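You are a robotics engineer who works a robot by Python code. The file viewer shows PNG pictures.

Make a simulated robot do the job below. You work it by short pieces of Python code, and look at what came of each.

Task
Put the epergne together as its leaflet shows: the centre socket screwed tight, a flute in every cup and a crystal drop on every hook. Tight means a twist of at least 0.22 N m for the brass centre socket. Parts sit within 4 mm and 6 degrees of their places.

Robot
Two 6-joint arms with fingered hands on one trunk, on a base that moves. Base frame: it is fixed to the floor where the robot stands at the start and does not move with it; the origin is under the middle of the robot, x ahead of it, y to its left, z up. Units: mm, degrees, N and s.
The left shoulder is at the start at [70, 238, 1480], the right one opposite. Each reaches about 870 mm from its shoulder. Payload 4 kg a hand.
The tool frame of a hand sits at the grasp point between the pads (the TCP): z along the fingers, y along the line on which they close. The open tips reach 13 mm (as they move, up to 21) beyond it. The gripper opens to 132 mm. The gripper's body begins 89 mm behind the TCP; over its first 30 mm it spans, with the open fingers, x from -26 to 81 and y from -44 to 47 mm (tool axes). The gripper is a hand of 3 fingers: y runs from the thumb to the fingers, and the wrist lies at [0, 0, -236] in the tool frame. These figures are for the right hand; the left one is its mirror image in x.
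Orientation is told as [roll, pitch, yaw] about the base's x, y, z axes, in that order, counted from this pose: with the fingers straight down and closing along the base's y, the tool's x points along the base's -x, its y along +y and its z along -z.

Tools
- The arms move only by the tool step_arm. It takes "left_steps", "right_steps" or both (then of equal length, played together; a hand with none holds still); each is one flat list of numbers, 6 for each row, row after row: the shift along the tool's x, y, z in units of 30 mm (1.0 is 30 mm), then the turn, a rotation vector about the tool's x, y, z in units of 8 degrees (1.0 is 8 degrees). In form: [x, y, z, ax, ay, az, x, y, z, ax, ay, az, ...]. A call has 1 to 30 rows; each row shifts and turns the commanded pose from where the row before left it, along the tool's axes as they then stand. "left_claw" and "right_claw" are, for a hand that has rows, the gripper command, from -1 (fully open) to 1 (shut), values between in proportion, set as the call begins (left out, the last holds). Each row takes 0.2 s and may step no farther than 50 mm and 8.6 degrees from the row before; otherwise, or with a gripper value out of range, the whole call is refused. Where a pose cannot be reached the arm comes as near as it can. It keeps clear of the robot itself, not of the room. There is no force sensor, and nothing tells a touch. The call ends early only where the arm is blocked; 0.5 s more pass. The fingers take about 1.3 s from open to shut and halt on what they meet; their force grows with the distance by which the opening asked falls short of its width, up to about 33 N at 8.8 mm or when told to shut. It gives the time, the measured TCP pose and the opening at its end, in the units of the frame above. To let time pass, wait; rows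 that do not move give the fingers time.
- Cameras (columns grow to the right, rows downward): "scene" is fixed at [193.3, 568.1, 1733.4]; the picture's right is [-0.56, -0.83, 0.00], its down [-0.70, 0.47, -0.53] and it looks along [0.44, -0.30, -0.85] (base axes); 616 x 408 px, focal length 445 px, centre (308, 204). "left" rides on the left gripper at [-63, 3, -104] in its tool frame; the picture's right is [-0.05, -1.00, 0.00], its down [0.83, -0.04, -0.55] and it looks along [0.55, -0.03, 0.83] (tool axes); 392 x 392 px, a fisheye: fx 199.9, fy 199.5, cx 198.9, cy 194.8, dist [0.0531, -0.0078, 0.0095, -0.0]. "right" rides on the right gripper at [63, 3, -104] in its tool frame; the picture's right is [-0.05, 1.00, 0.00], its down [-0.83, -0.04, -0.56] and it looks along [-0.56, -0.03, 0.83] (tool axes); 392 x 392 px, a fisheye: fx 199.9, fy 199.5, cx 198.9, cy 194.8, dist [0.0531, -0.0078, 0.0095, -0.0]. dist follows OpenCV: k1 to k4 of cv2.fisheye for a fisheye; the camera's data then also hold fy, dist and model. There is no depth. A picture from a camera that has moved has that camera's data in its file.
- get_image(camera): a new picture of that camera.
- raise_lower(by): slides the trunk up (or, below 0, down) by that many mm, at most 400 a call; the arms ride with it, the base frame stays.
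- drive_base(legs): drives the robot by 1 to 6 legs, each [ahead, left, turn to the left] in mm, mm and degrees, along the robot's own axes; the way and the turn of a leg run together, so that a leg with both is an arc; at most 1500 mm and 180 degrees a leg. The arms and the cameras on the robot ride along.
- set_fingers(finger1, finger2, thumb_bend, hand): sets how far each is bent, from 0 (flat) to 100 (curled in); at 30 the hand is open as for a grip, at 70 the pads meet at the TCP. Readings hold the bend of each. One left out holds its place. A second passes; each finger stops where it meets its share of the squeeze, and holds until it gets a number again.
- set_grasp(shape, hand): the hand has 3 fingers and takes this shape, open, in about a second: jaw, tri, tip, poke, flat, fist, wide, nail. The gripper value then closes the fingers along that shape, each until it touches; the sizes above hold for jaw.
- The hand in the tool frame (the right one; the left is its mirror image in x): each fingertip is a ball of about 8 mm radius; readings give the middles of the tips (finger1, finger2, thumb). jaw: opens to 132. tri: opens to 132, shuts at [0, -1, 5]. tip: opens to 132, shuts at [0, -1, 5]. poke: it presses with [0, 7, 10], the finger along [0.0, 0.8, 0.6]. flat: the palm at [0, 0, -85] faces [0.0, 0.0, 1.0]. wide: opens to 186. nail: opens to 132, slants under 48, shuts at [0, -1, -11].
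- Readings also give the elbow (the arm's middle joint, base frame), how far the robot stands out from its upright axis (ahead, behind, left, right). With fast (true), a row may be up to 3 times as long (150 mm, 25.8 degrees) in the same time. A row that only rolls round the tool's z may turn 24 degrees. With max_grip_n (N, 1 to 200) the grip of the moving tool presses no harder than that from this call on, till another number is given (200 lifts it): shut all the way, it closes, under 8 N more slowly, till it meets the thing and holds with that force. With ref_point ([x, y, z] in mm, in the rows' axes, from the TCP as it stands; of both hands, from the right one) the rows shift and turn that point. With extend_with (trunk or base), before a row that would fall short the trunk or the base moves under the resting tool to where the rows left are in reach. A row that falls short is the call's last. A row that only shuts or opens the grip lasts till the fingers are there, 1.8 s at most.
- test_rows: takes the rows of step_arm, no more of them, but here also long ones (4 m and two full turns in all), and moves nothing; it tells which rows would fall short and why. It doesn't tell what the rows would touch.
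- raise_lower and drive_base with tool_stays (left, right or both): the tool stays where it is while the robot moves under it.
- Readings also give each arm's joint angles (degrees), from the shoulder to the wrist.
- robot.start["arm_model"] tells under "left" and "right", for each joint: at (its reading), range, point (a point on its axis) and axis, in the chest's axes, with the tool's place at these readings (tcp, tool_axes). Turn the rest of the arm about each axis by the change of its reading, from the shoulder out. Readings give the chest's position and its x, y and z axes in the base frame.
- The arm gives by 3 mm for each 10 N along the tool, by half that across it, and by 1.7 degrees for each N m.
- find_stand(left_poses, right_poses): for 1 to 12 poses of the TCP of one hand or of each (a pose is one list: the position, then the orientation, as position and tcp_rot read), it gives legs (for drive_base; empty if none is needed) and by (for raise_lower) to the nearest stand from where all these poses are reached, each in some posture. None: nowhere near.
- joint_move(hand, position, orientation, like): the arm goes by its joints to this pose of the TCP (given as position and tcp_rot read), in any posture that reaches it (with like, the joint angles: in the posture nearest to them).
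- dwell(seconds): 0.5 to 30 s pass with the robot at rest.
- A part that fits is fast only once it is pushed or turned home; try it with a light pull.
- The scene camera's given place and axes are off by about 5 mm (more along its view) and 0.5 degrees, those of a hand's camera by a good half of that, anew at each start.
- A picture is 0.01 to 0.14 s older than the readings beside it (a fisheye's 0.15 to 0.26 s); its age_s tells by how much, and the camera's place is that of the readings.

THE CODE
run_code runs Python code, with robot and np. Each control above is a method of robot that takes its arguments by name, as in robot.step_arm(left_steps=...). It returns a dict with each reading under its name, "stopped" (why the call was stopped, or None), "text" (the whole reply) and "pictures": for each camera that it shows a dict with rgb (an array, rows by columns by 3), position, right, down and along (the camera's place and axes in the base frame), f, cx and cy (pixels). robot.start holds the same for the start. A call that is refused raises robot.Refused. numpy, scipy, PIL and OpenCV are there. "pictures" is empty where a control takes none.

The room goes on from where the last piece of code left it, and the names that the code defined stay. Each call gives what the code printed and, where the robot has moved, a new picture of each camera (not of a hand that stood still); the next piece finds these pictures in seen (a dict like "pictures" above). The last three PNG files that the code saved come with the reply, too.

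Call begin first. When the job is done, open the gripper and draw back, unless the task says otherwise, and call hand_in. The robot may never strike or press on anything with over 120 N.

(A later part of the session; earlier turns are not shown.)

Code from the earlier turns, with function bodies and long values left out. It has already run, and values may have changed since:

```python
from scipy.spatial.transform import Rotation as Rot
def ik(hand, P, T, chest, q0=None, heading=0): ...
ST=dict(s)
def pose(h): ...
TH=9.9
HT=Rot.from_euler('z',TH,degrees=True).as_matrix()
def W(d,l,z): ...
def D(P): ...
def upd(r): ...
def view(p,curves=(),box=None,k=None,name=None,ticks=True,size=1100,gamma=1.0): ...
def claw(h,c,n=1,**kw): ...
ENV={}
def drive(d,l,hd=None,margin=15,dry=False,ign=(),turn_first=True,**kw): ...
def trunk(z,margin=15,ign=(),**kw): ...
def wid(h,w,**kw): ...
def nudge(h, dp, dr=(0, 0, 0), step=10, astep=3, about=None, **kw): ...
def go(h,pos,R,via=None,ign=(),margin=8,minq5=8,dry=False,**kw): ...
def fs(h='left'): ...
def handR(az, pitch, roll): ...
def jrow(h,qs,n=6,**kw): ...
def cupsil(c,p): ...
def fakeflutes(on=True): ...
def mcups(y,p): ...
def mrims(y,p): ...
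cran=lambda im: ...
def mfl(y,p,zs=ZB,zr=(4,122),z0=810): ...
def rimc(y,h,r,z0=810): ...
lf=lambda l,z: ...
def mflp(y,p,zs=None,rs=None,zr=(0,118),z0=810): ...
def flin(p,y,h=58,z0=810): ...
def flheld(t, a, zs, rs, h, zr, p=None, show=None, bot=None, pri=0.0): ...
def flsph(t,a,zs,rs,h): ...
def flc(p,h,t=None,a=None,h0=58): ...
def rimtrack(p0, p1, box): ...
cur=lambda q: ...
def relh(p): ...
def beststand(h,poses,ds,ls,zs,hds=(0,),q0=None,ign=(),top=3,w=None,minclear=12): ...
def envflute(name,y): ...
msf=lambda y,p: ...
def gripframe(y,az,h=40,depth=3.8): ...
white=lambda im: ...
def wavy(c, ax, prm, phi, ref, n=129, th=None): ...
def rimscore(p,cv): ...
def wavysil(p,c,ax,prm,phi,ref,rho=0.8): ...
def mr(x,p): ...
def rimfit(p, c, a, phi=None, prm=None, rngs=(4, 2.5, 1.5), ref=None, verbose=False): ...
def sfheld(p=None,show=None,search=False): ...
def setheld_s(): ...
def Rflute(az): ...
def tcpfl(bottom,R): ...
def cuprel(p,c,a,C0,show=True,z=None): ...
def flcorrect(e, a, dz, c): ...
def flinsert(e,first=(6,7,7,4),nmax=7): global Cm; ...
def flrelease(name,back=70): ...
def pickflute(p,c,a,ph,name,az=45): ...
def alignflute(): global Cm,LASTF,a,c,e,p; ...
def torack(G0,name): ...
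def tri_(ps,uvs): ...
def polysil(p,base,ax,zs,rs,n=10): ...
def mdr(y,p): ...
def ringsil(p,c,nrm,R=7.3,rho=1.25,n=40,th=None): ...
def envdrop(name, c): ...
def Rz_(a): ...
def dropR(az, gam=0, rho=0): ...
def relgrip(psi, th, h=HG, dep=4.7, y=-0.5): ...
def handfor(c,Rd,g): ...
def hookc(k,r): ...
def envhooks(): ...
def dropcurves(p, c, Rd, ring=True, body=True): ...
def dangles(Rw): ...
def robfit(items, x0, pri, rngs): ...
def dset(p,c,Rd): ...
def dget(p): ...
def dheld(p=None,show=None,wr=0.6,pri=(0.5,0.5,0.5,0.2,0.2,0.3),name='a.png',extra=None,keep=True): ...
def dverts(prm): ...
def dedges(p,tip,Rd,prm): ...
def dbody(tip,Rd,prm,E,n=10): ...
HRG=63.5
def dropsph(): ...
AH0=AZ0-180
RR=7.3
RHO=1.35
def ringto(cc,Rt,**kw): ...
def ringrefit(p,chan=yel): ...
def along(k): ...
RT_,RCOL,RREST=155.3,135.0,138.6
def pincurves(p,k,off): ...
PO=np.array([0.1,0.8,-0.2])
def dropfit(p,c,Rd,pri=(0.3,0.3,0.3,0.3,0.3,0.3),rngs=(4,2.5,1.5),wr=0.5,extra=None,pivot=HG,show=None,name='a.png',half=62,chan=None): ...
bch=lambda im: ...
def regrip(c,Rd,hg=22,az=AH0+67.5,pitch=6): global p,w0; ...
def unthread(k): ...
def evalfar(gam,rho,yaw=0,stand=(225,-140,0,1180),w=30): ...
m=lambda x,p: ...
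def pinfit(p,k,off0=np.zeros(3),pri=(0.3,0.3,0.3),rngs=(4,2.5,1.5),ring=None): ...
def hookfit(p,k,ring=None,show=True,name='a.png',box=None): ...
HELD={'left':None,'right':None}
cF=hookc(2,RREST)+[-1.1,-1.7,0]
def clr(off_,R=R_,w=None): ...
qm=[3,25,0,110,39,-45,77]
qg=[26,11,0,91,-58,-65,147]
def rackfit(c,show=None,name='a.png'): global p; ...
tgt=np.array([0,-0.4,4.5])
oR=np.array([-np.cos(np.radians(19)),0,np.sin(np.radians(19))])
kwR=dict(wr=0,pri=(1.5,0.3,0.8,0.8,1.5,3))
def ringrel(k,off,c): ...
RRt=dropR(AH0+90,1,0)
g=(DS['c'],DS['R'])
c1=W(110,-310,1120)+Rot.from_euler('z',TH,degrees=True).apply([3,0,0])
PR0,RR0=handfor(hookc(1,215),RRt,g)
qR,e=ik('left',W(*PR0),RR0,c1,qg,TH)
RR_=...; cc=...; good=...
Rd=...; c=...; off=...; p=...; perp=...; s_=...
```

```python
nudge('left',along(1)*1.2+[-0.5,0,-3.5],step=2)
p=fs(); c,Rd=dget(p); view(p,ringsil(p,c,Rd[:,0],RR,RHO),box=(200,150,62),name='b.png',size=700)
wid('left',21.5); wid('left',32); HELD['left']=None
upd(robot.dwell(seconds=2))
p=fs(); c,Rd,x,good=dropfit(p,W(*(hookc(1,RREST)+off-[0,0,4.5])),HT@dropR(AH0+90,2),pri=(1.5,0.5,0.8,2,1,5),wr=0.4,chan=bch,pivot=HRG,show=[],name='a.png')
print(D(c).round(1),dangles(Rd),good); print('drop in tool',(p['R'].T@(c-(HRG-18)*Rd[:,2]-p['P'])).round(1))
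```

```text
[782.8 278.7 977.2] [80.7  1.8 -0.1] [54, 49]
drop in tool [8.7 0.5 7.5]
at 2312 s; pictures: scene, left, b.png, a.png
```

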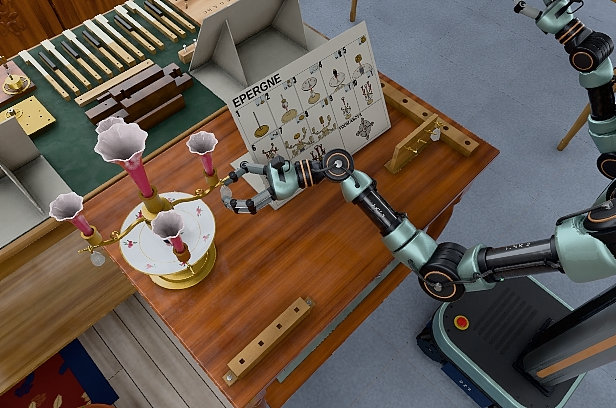

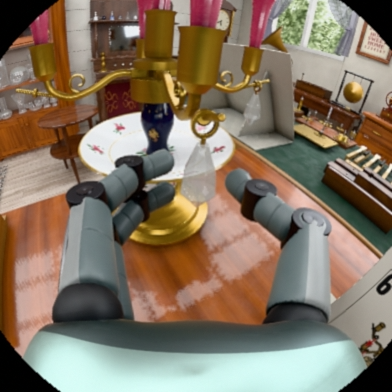

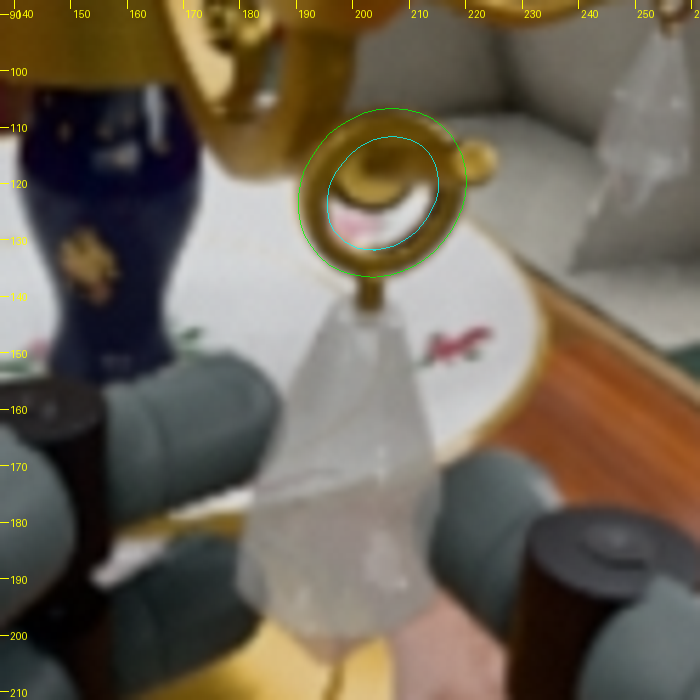

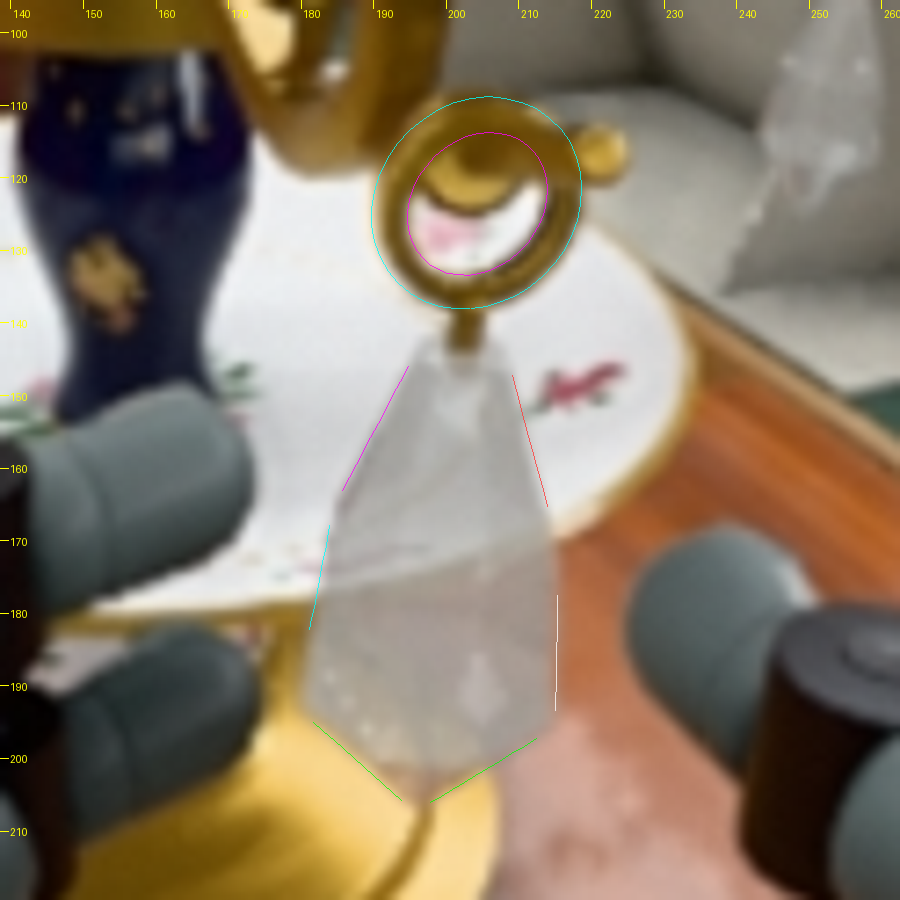

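```python
cRt,RdRt=c.copy(),Rd.copy()
P_,R_=pose('left'); zt=D(R_[:,2])
nudge('left',-zt*35,step=6); envdrop('hung1',D(cRt))
go('left',D(P_)-zt*80,R_,step=12)
drive(-74,-330); trunk(1240)
g=relgrip(-22.5,6); c0=np.array([611.6,-271,877.]); Pp,Rp=handfor(c0,dropR(0),g); zt=D(Rp[:,2])
c1=W(-74,-590,1140)+Rot.from_euler('z',TH,degrees=True).apply([3,0,0])
qp,e=ik('left',W(*(Pp-zt*75+[0,0,5])),Rp,c1,[-1,37,0,94,105,-22,21],TH); print(qp.round(0),e,ST['left_joint angles'])
jrow('left',[qg,[8,24,0,105,35,-42,80],list(qp)],dry=True)
drive(-74,-590,dry=True)
```

```text
base d -75 l -328 heading 0.1 chest z 1125
base d -75 l -328 heading 0.1 chest z 1240
[ -5.  41.   0.  97. 110. -19.  19.] 2.223347636720578e-13 [22.2, 15.2, 0.0, 98.0, -51.6, -69.1, 147.2]
err 0.0 minq5 19 dq 13 qend [ -5.  41.   0.  97. 110. -19.  19.] clear {}
base clear 202 {'left': {}, 'right': {}}
at 2319 s; pictures: scene, right, left
```

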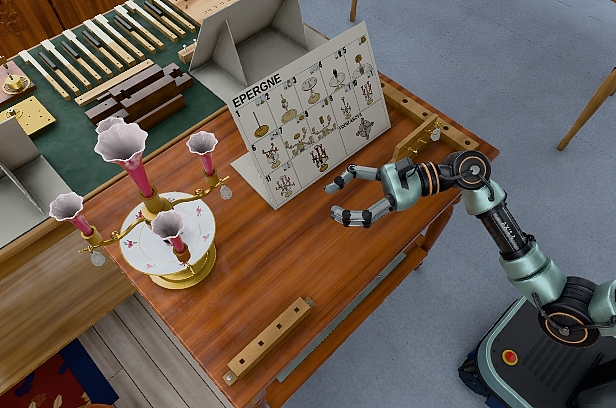

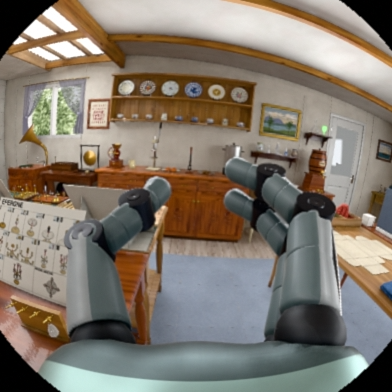

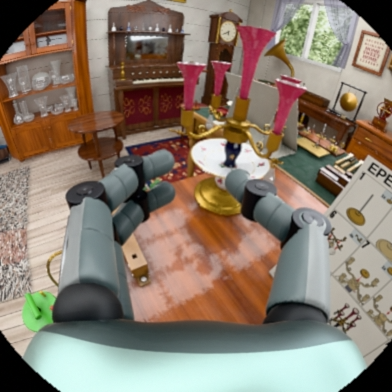

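```python
jrow('left',[qg,[8,24,0,105,35,-42,80],list(qp)])
drive(-74,-585); trunk(1140); wid('left',29)
go('left',Pp-zt*32,Rp,step=10,margin=5)
c,Rd,tg=rackfit(W(*c0),show=[],name='b.png')
nudge('left',D(p['R']@(tg-tgt-[0,0,12])),step=5)
c,Rd,tg=rackfit(c)
nudge('left',D(p['R']@(tg-tgt)),step=4)
c,Rd,tg=rackfit(c,show=[]); print(ST['left_joint angles'])
```

```text
base d -75 l -584 heading -0.6 chest z 1240
base d -75 l -584 heading -0.6 chest z 1139
[ 611.9 -271.1  876.8] [ 0.  0. -0.] [56, 21] grip pt [-1.   0.7 37.5]
[ 612.3 -270.7  876.6] [ 0.  0. -0.] [52, 25] grip pt [-0.2  0.  16.9]
[ 613.1 -271.2  876.9] [ 0. -0. -0.] [55, 18] grip pt [-0.2 -0.3  3.7]
[9.2, 27.5, 0.0, 85.3, 93.1, -26.4, 23.9]
at 2334 s; pictures: scene, right, left, b.png, a.png
```

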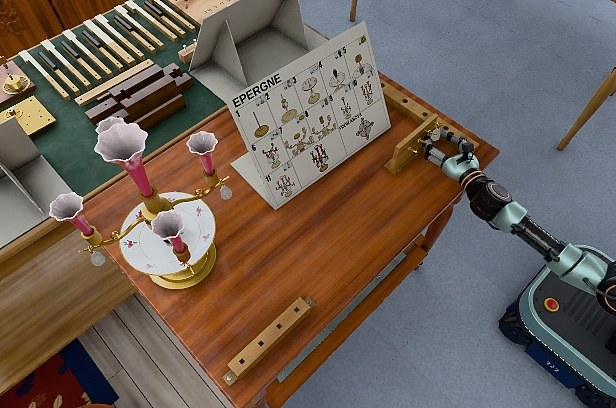

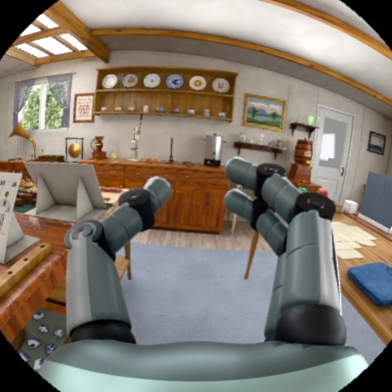

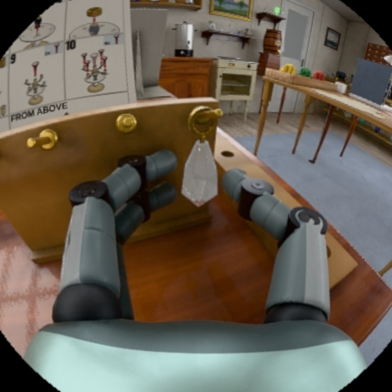

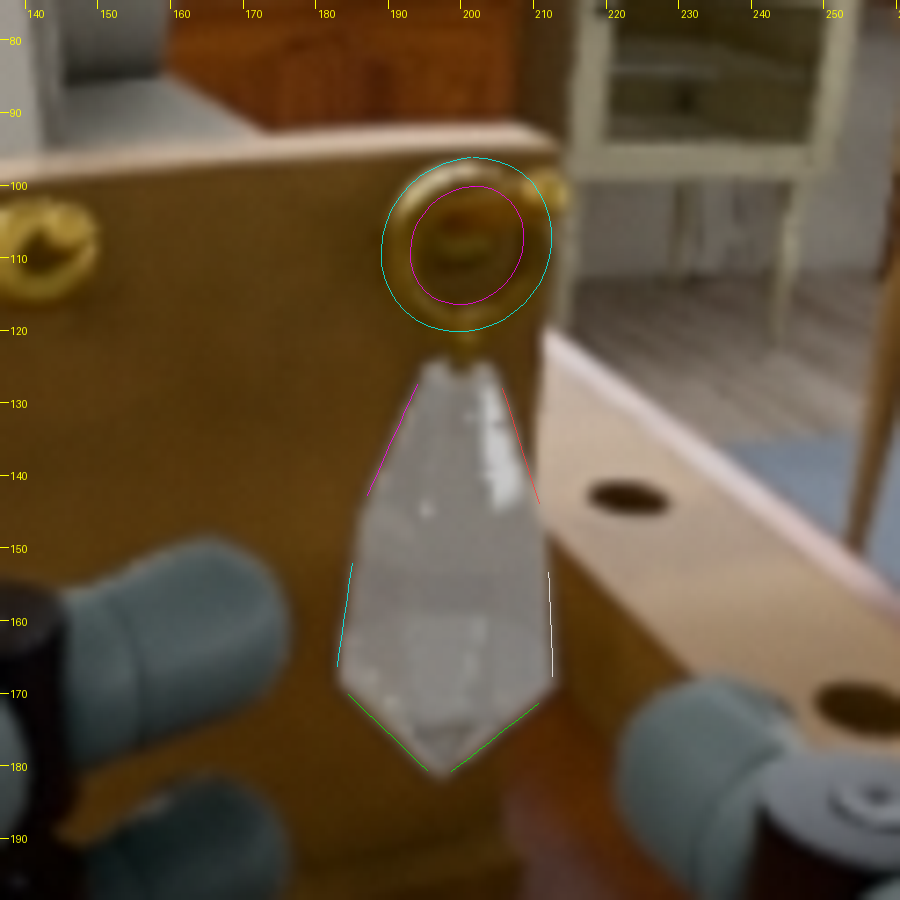

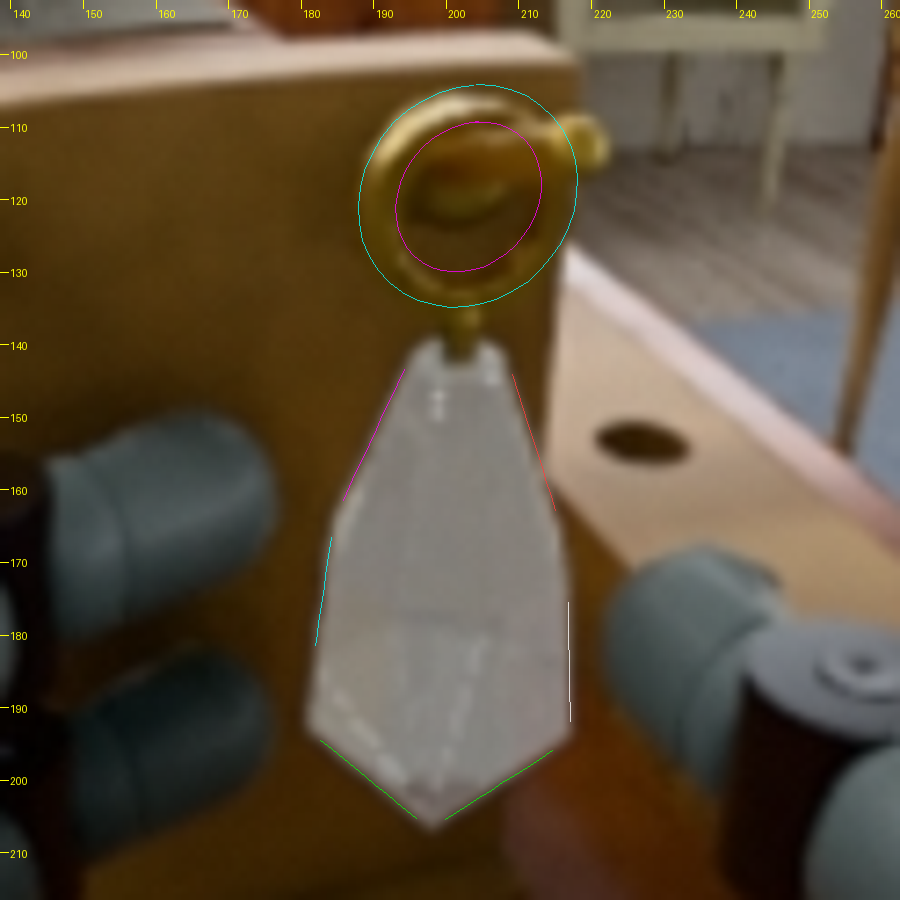

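```python
dset(p,c,Rd)
claw('left',1.0,max_grip_n=4); w0=ST['left_width']; print(w0,ST['left_fingertips'])
p,c,Rd=dheld(wr=0,pri=(0.8,0.3,0.8,1,0.6,3))
assert 13.5<w0<18.5
wid('left',12.6,max_grip_n=12); print(ST['left_width'],ST['left_fingertips'])
p,c,Rd=dheld(wr=0,pri=(0.8,0.3,0.8,1,0.6,3))
nudge('left',oR*1.0+[0,0,4.2],step=2); dheld(show=[],name='b.png',**kwR)
nudge('left',oR*10,step=3.5); dheld(**kwR)
nudge('left',oR*22,step=4); p,c,Rd=dheld(show=[],**kwR); print(ST['left_width'])
ENV.pop('drop0'); dropsph()
```

```text
16.1 [[-12.4, 17.7, 6.5], [11.5, 17.8, 5.5], [1.0, -17.1, 4.1]]
ring [ 612.8 -270.4  876.8] az,gam,rho [-0.  -0.9  1. ] change [ 0.1  1.4 -0.1  1.  -0.9  0. ] grip pt [-0.1  1.   3.2] good [38, 24]
15.3 [[-12.7, 15.6, 5.0], [12.0, 17.5, 5.0], [-0.1, -15.7, 4.0]]
ring [ 612.6 -270.6  876.7] az,gam,rho [-0.1 -0.7  1.6] change [-0.3  0.2 -0.1  0.5  0.1 -0. ] grip pt [-0.   1.1  2.9] good [38, 29]
ring [ 610.5 -271.1  881.1] az,gam,rho [-0.1 -0.9  2.3] change [ 0.1 -0.3  0.1  0.7 -0.1 -0. ] grip pt [-0.2  0.8  3.1] good [33, 19]
ring [ 601.1 -270.7  885.8] az,gam,rho [-0.1 -0.8  2.4] change [ 0.1  0.  -0.4  0.1 -0.  -0. ] grip pt [0.2 0.9 3.2] good [35, 19]
ring [ 580.5 -270.8  892.1] az,gam,rho [-0.1 -0.9  2.8] change [ 0.2 -0.  -0.1  0.4 -0.  -0. ] grip pt [0.2 1.  3.4] good [35, 22]
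14.8
at 2343 s; pictures: scene, left, b.png, a.png
```

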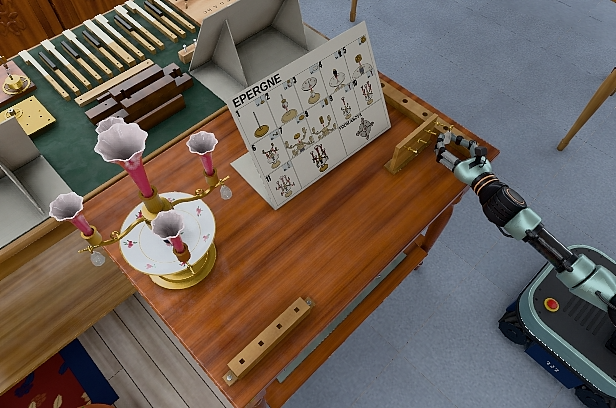

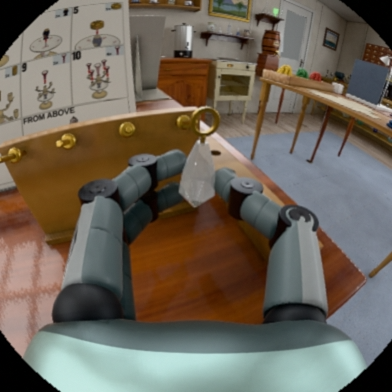

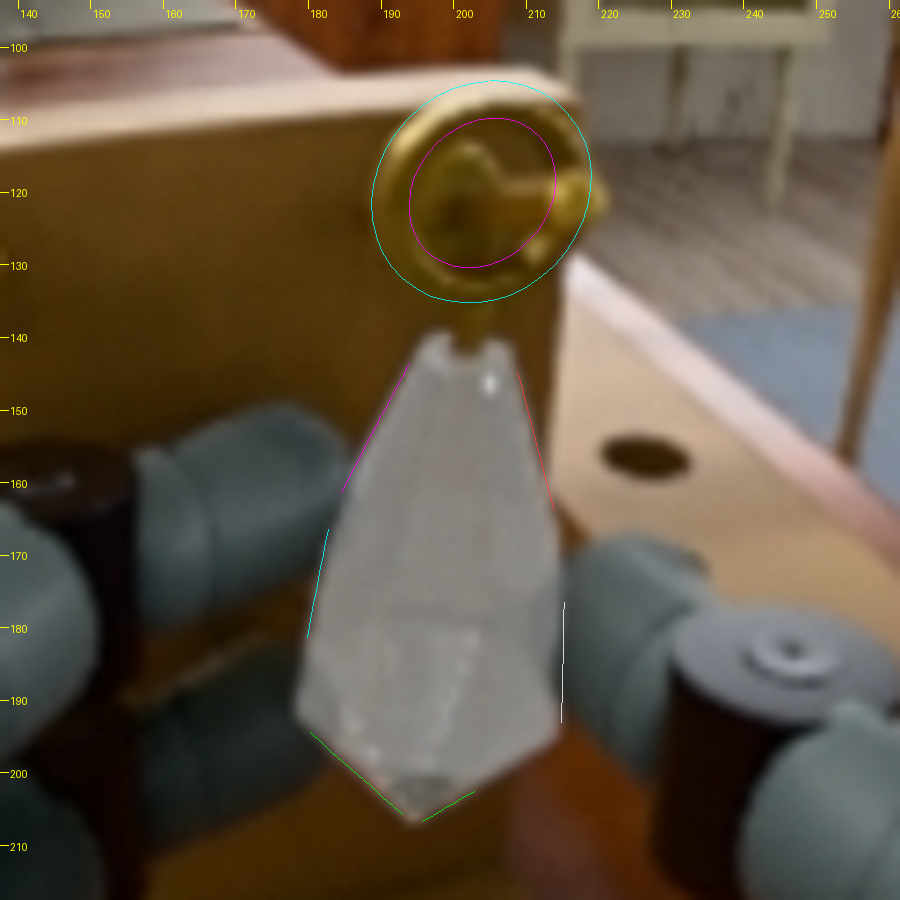

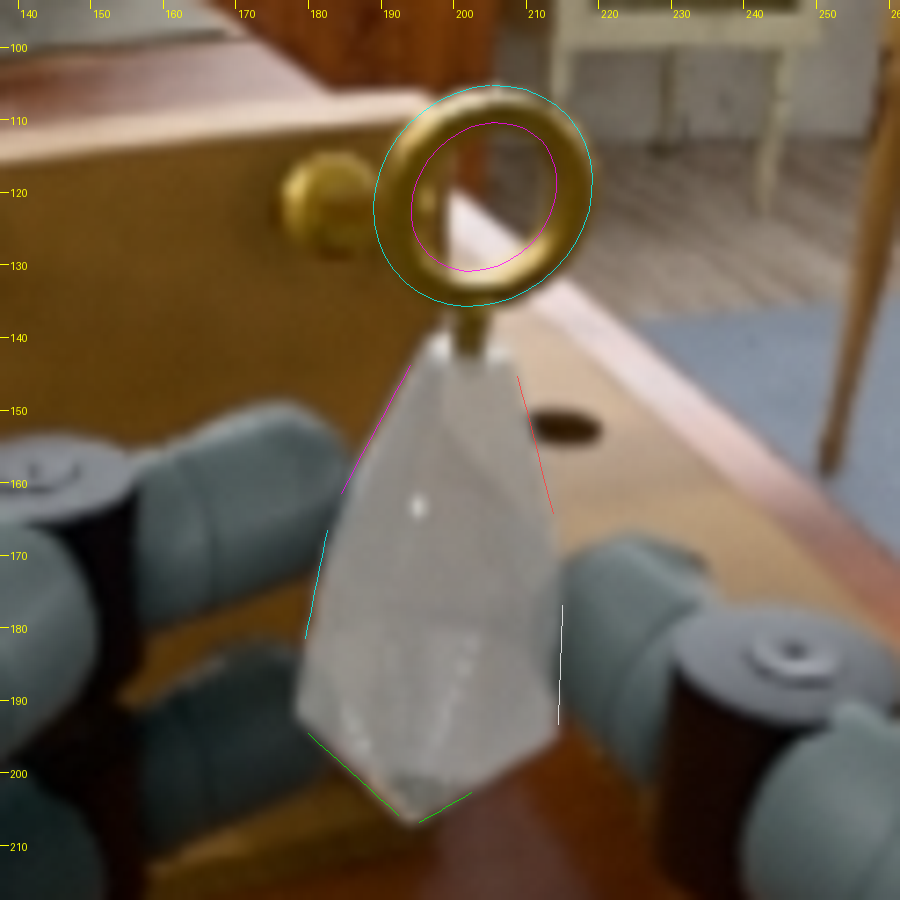

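```python
nudge('left',[-20,5,25],step=6)
trunk(1215)
c,Rd=ringrefit(fs())
drive(-50,-30,dry=True); drive(-50,-30)
RN=dropR(AH0,1,0)
ringto(hookc(0,215)+PO+[-10,-15,0],RN,step=12,astep=3)
trunk(1170,tool_stays='left')
ringto(hookc(0,192)+PO,RN,step=6)
p,c,Rd=dheld(wr=0.5,pri=(1.5,0.4,0.6,0.8,1.5,3)); print(ST['left_width'],ST['left_joint angles'])
off=hookfit(p,0,ring=(c,Rd),box=(190,110,80),name='b.png'); s_,perp=ringrel(0,off,c)
nudge('left',along(0)*(-9-s_)-perp,step=5)
p=fs(); c,Rd=ringrefit(p); off=hookfit(p,0,ring=(c,Rd),box=(195,105,60)); s_,perp=ringrel(0,off,c)
```

```text
base d -75 l -584 heading -0.6 chest z 1214
ring moved (right, up) [ 0.5  -0.51]
base clear 80 {'left': {'rackpins': (48.5, 'fing', 0)}, 'right': {}}
base d -49 l -33 heading -0.2 chest z 1214
base d -49 l -33 heading -0.2 chest z 1170
ring [ 616.2  446.1 1001.4] az,gam,rho [-9.5  1.1  0. ] change [ 0.1 -0.4 -0.2 -0.1  0.1 -0. ] grip pt [0.9 0.7 3.8] good [30, 48]
15.2 [18.9, 51.7, 0.0, 66.9, 125.8, -50.7, 14.8]
pin offset [ 0.07 -0.15 -0.97] radial -0.1 tang 0.1
ring [ 616.2  446.1 1001.4] past the tip -39.9 perp [0.2 0.  0.7]
ring moved (right, up) [-0.22  0.26]
pin offset [ 0.27 -0.93 -0.91] radial -0.4 tang 0.9
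ring [646.  441.  990.1] past the tip -7.9 perp [ 0.1  0.5 -0. ]
at 2359 s; pictures: scene, right, left, b.png, a.png
```

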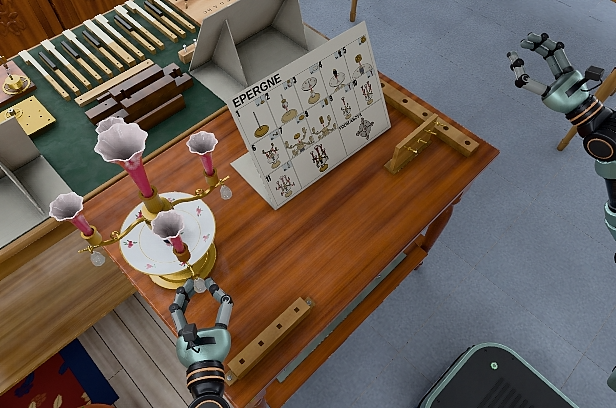

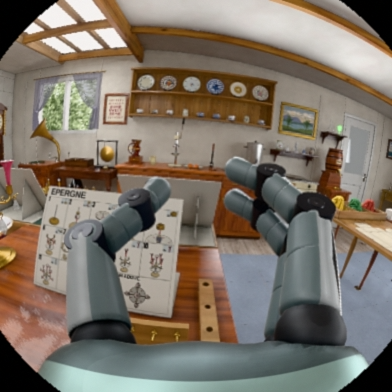

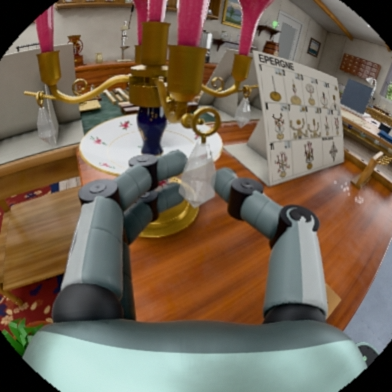

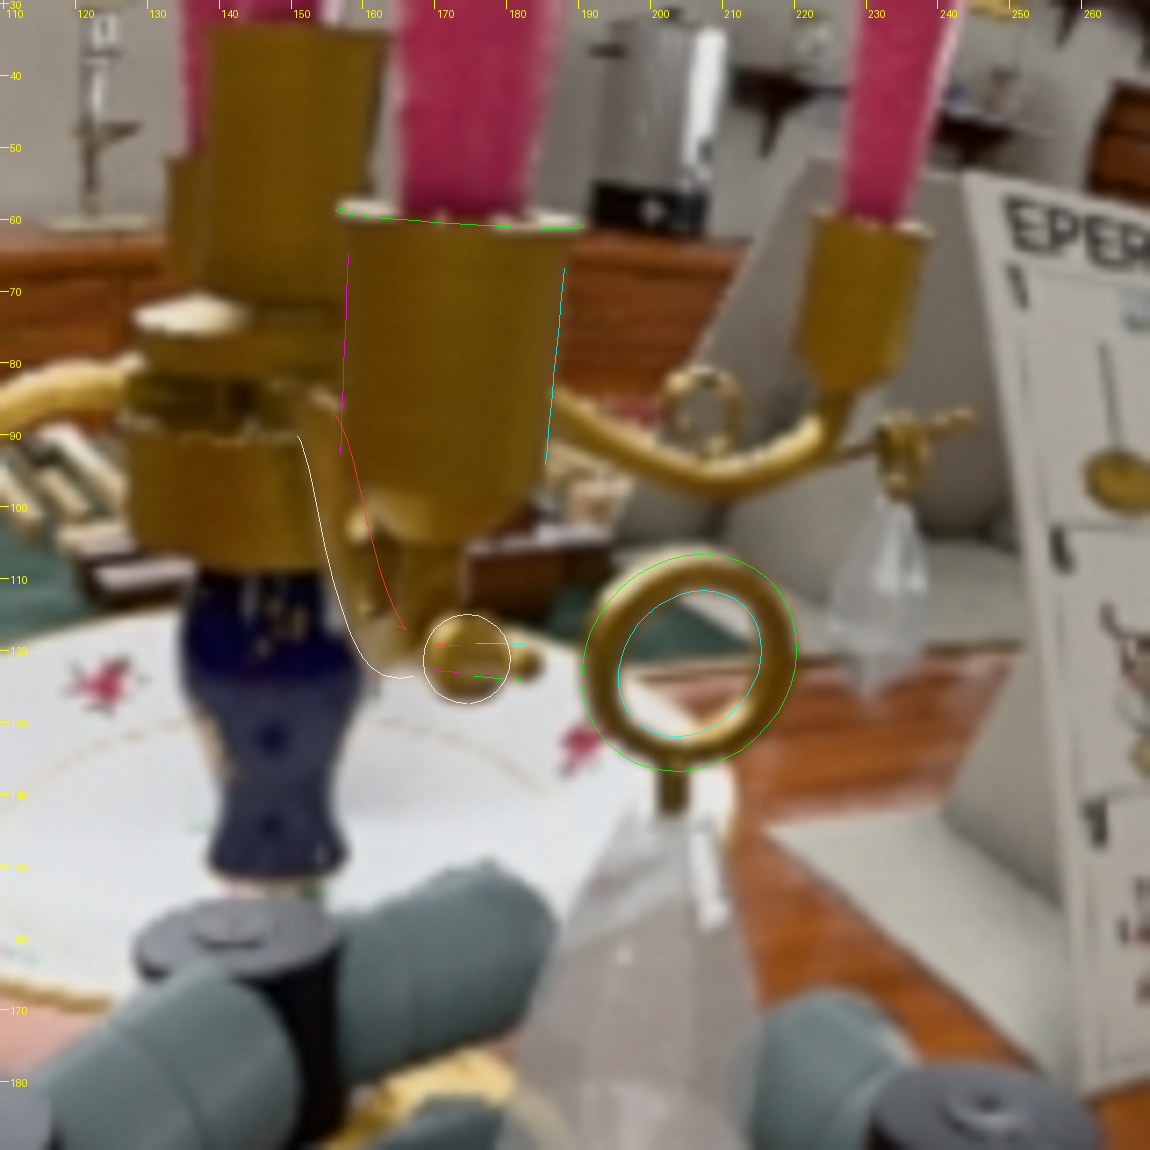

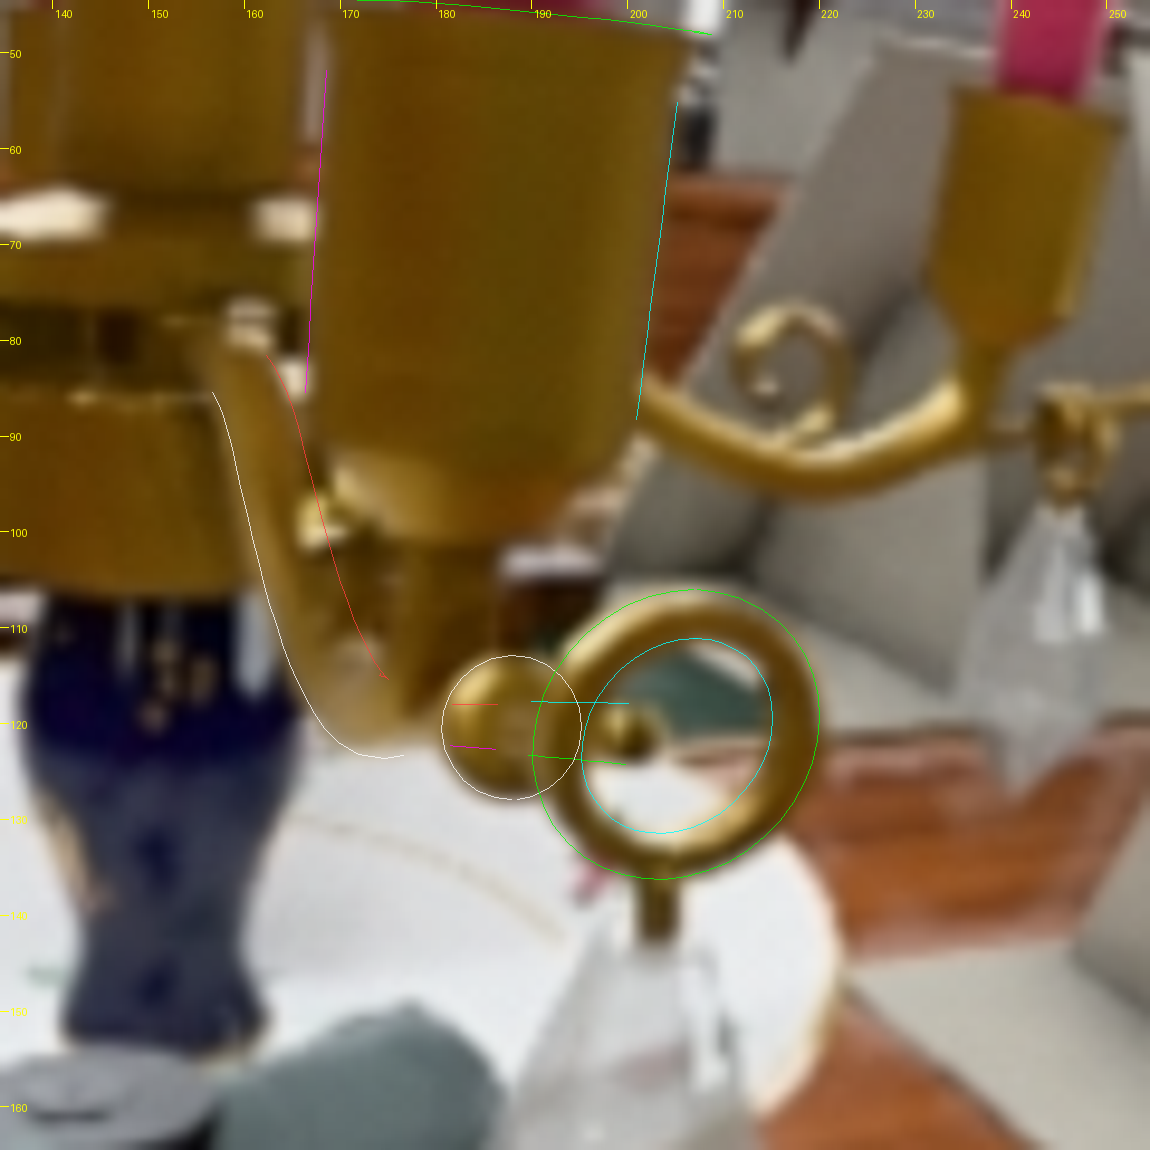

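```python
cc,RR_,x,good=dropfit(p,cRt,HT@dropR(AH0+90,2),pri=(0.5,2,0.8,3,0.3,3),wr=0.3,chan=bch,pivot=HRG,show=[],name='c.png',half=25); print('right drop',D(cc).round(1),dangles(RR_),good)
nudge('left',along(0)*(5-s_)-perp,step=3)
p=fs(); c,Rd=ringrefit(p); off=hookfit(p,0,ring=(c,Rd),box=(200,115,45),name='b.png'); s_,perp=ringrel(0,off,c)
if np.linalg.norm(perp)<2.5:
    nudge('left',along(0)*(15.5-s_)-perp*0.7,step=3)
    p=fs(); c,Rd=dget(p); off=hookfit(p,0,ring=(c,Rd),box=(200,115,45)); s_,perp=ringrel(0,off,c)
```

```text
right drop [782.7 278.4 978.1] [80.7  3.2  0. ] [42, 23]
ring moved (right, up) [0.15 0.07]
pin offset [-0.39 -0.08 -1.23] radial 0.4 tang 0.1
ring [658.3 439.  984.9] past the tip 6.2 perp [-0.1 -0.1 -0.2]
pin offset [-0.96  0.88 -1.47] radial 1.1 tang -0.7
ring [666.5 438.7 982.5] past the tip 15.4 perp [ 0.2 -0.   0.7]
at 2362 s; pictures: scene, left, c.png, b.png, a.png
```

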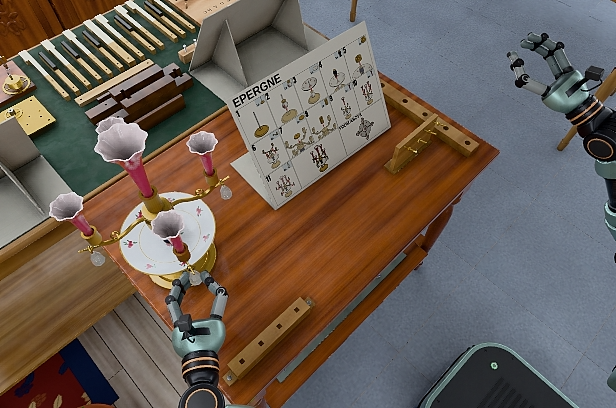

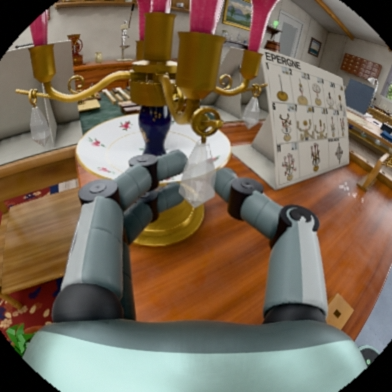

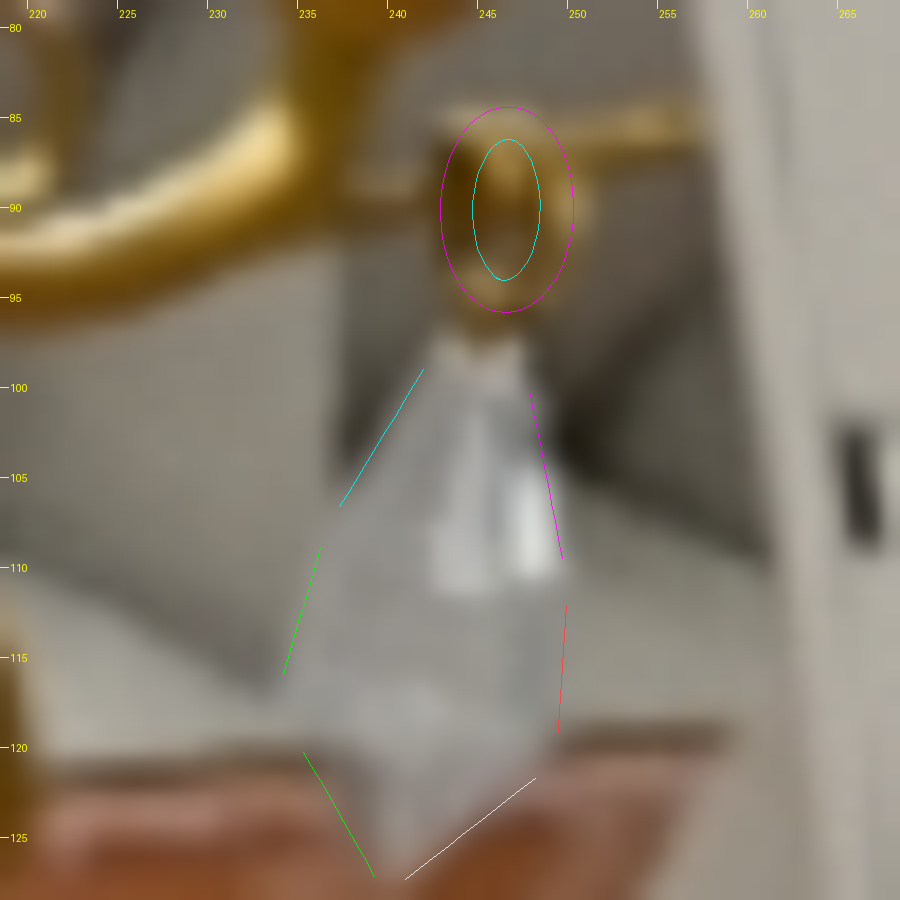

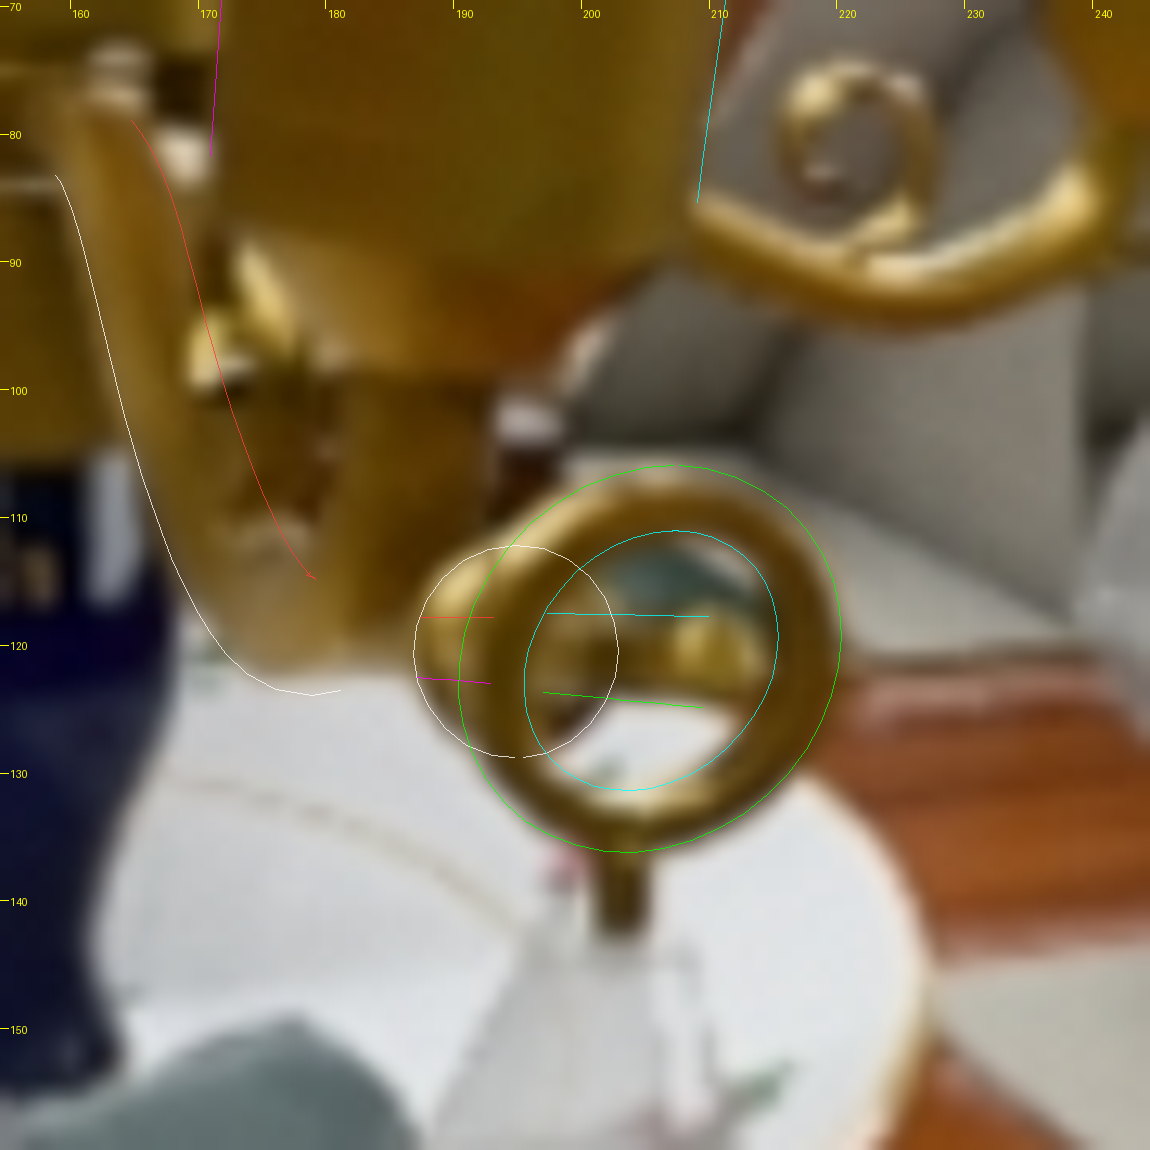

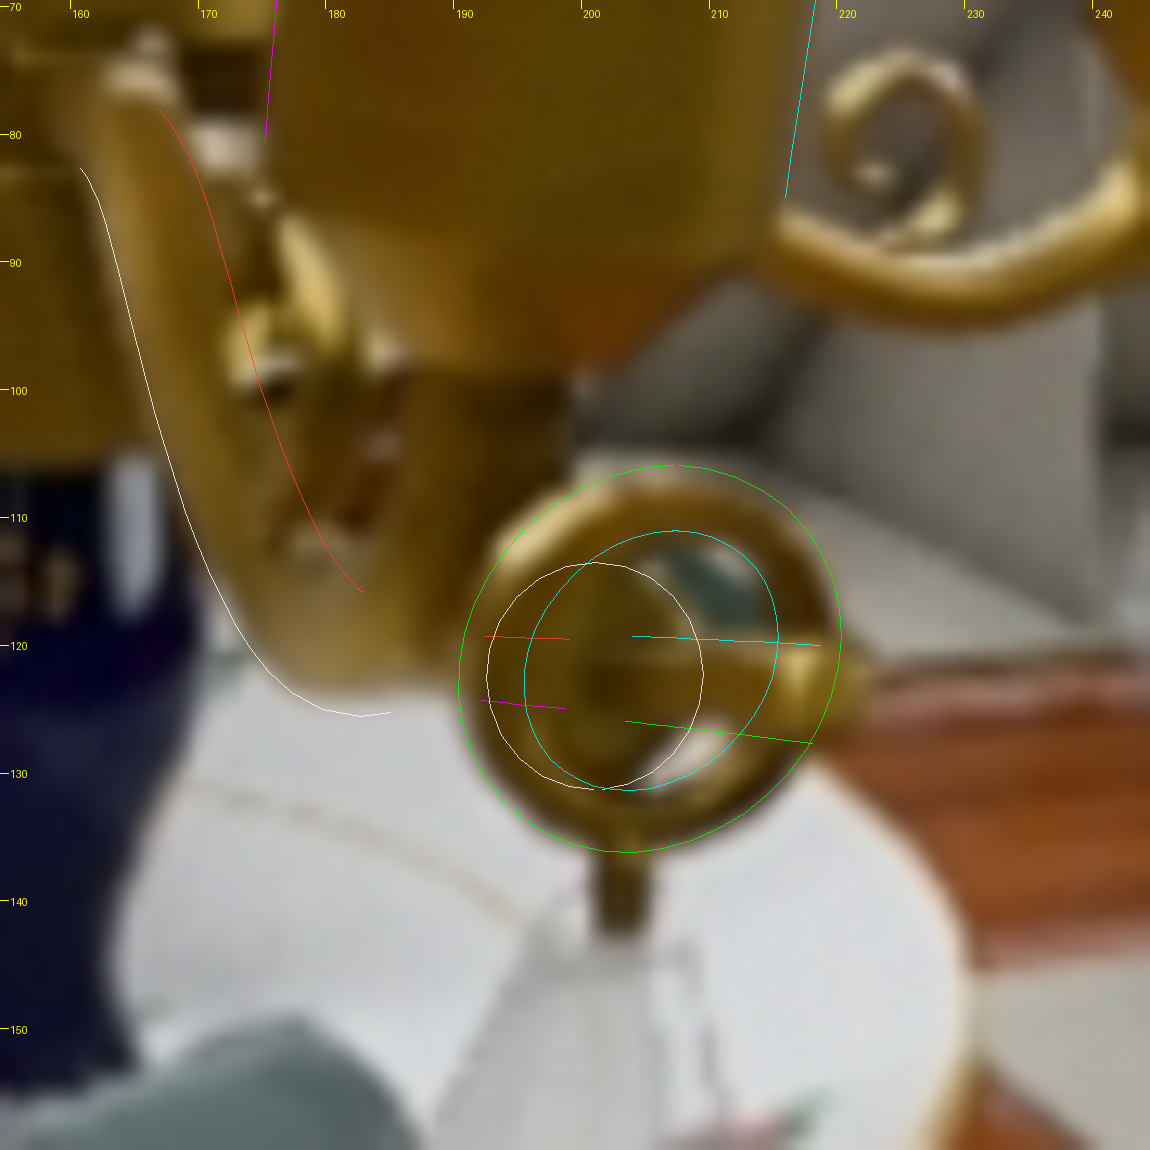

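```python
nudge('left',along(0)*0.6+[0,0,-3.9],step=2)
p=fs(); c,Rd=dget(p); view(p,ringsil(p,c,Rd[:,0],RR,RHO),box=(200,150,62),name='b.png',size=700)
wid('left',21.5); wid('left',32); HELD['left']=None
upd(robot.dwell(seconds=2))
p=fs(); c,Rd,x,good=dropfit(p,W(*(hookc(0,RREST)+off-[0,0,4.5])),HT@dropR(AH0,2),pri=(1.5,0.5,0.8,2,0.6,5),wr=0.4,chan=bch,pivot=HRG,show=[],name='a.png')
print(D(c).round(1),dangles(Rd),good); print('drop in tool',(p['R'].T@(c-(HRG-18)*Rd[:,2]-p['P'])).round(1))
```

```text
[668.8 437.6 977.3] [-9.3  2.4 -0.6] [54, 19]
drop in tool [8.1 0.2 5.7]
at 2368 s; pictures: scene, left, b.png, a.png
```

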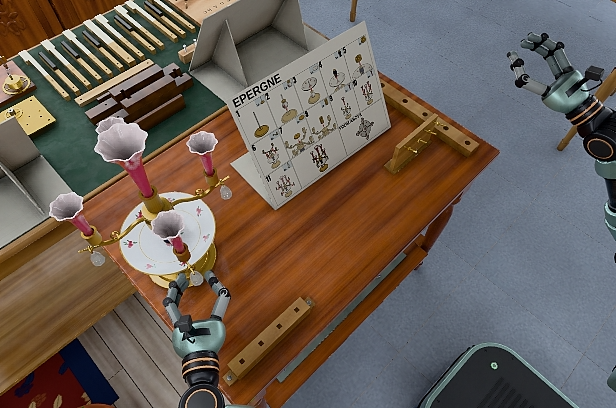

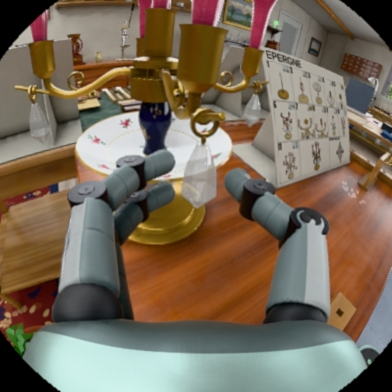

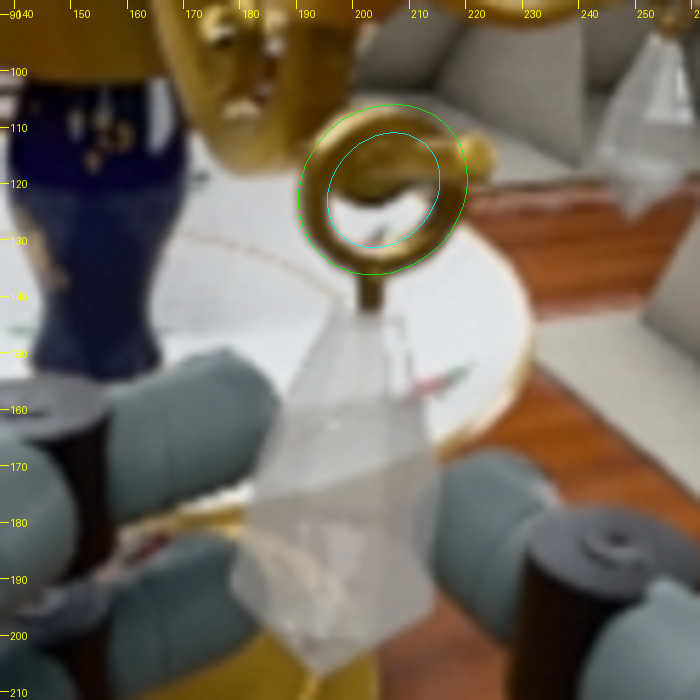

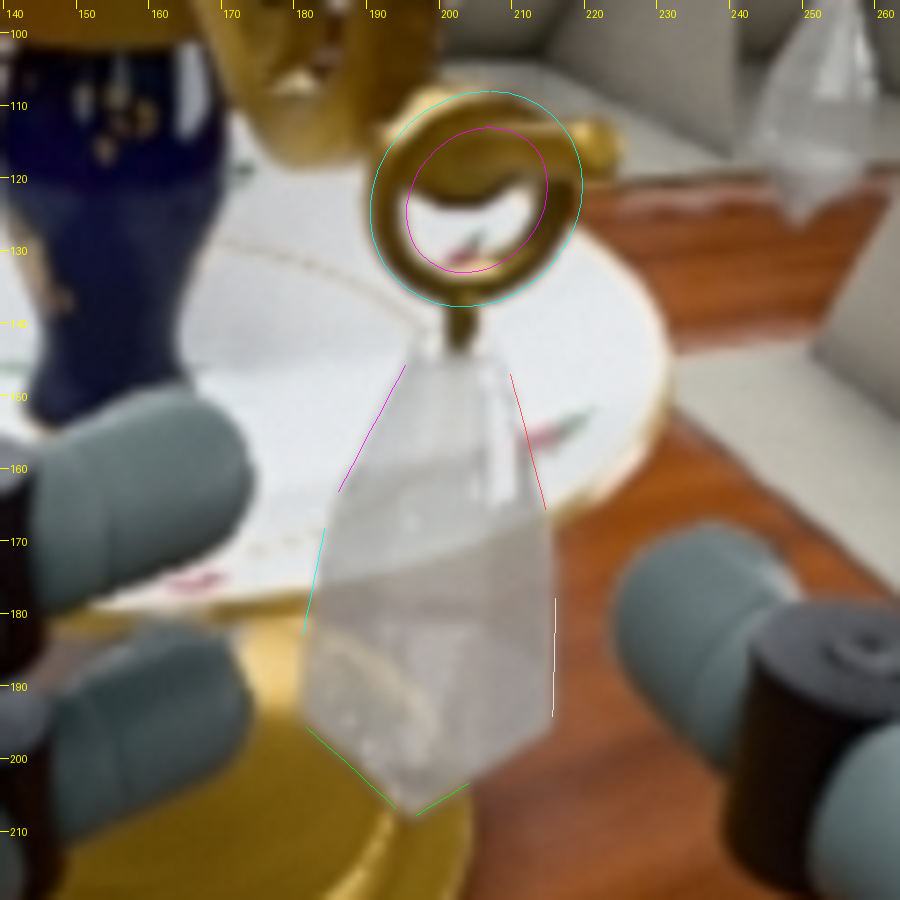

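```python
cN,RdN=c.copy(),Rd.copy()
P_,R_=pose('left'); zt=D(R_[:,2])
nudge('left',-zt*32,step=6); envdrop('hung0',D(cN)+[-2,0,0])
go('left',D(P_)-zt*110+[0,-30,20],R_,step=15)
pFront=fs(); view(pFront,name='c.png',size=1000)
trunk(1230); drive(-38,-137)
jrow('left',[qm,qg]); trunk(1125)
Rh=handR(AH0+80,0,180); zg=D(Rh[:,2]); G=D(cN)-[0,0,50]
go('left',G-zg*70+[-10,0,0],Rh,step=12,dry=True)
```

```text
base d -49 l -33 heading -0.2 chest z 1229
base d -36 l -135 heading -0.6 chest z 1228
base d -36 l -135 heading -0.6 chest z 1126
err 0.0 minq5 65 dq 7 qend [ 35.   7.   0.  68. -79. -69. 166.] clear {}
at 2382 s; pictures: scene, right, left, c.png
```

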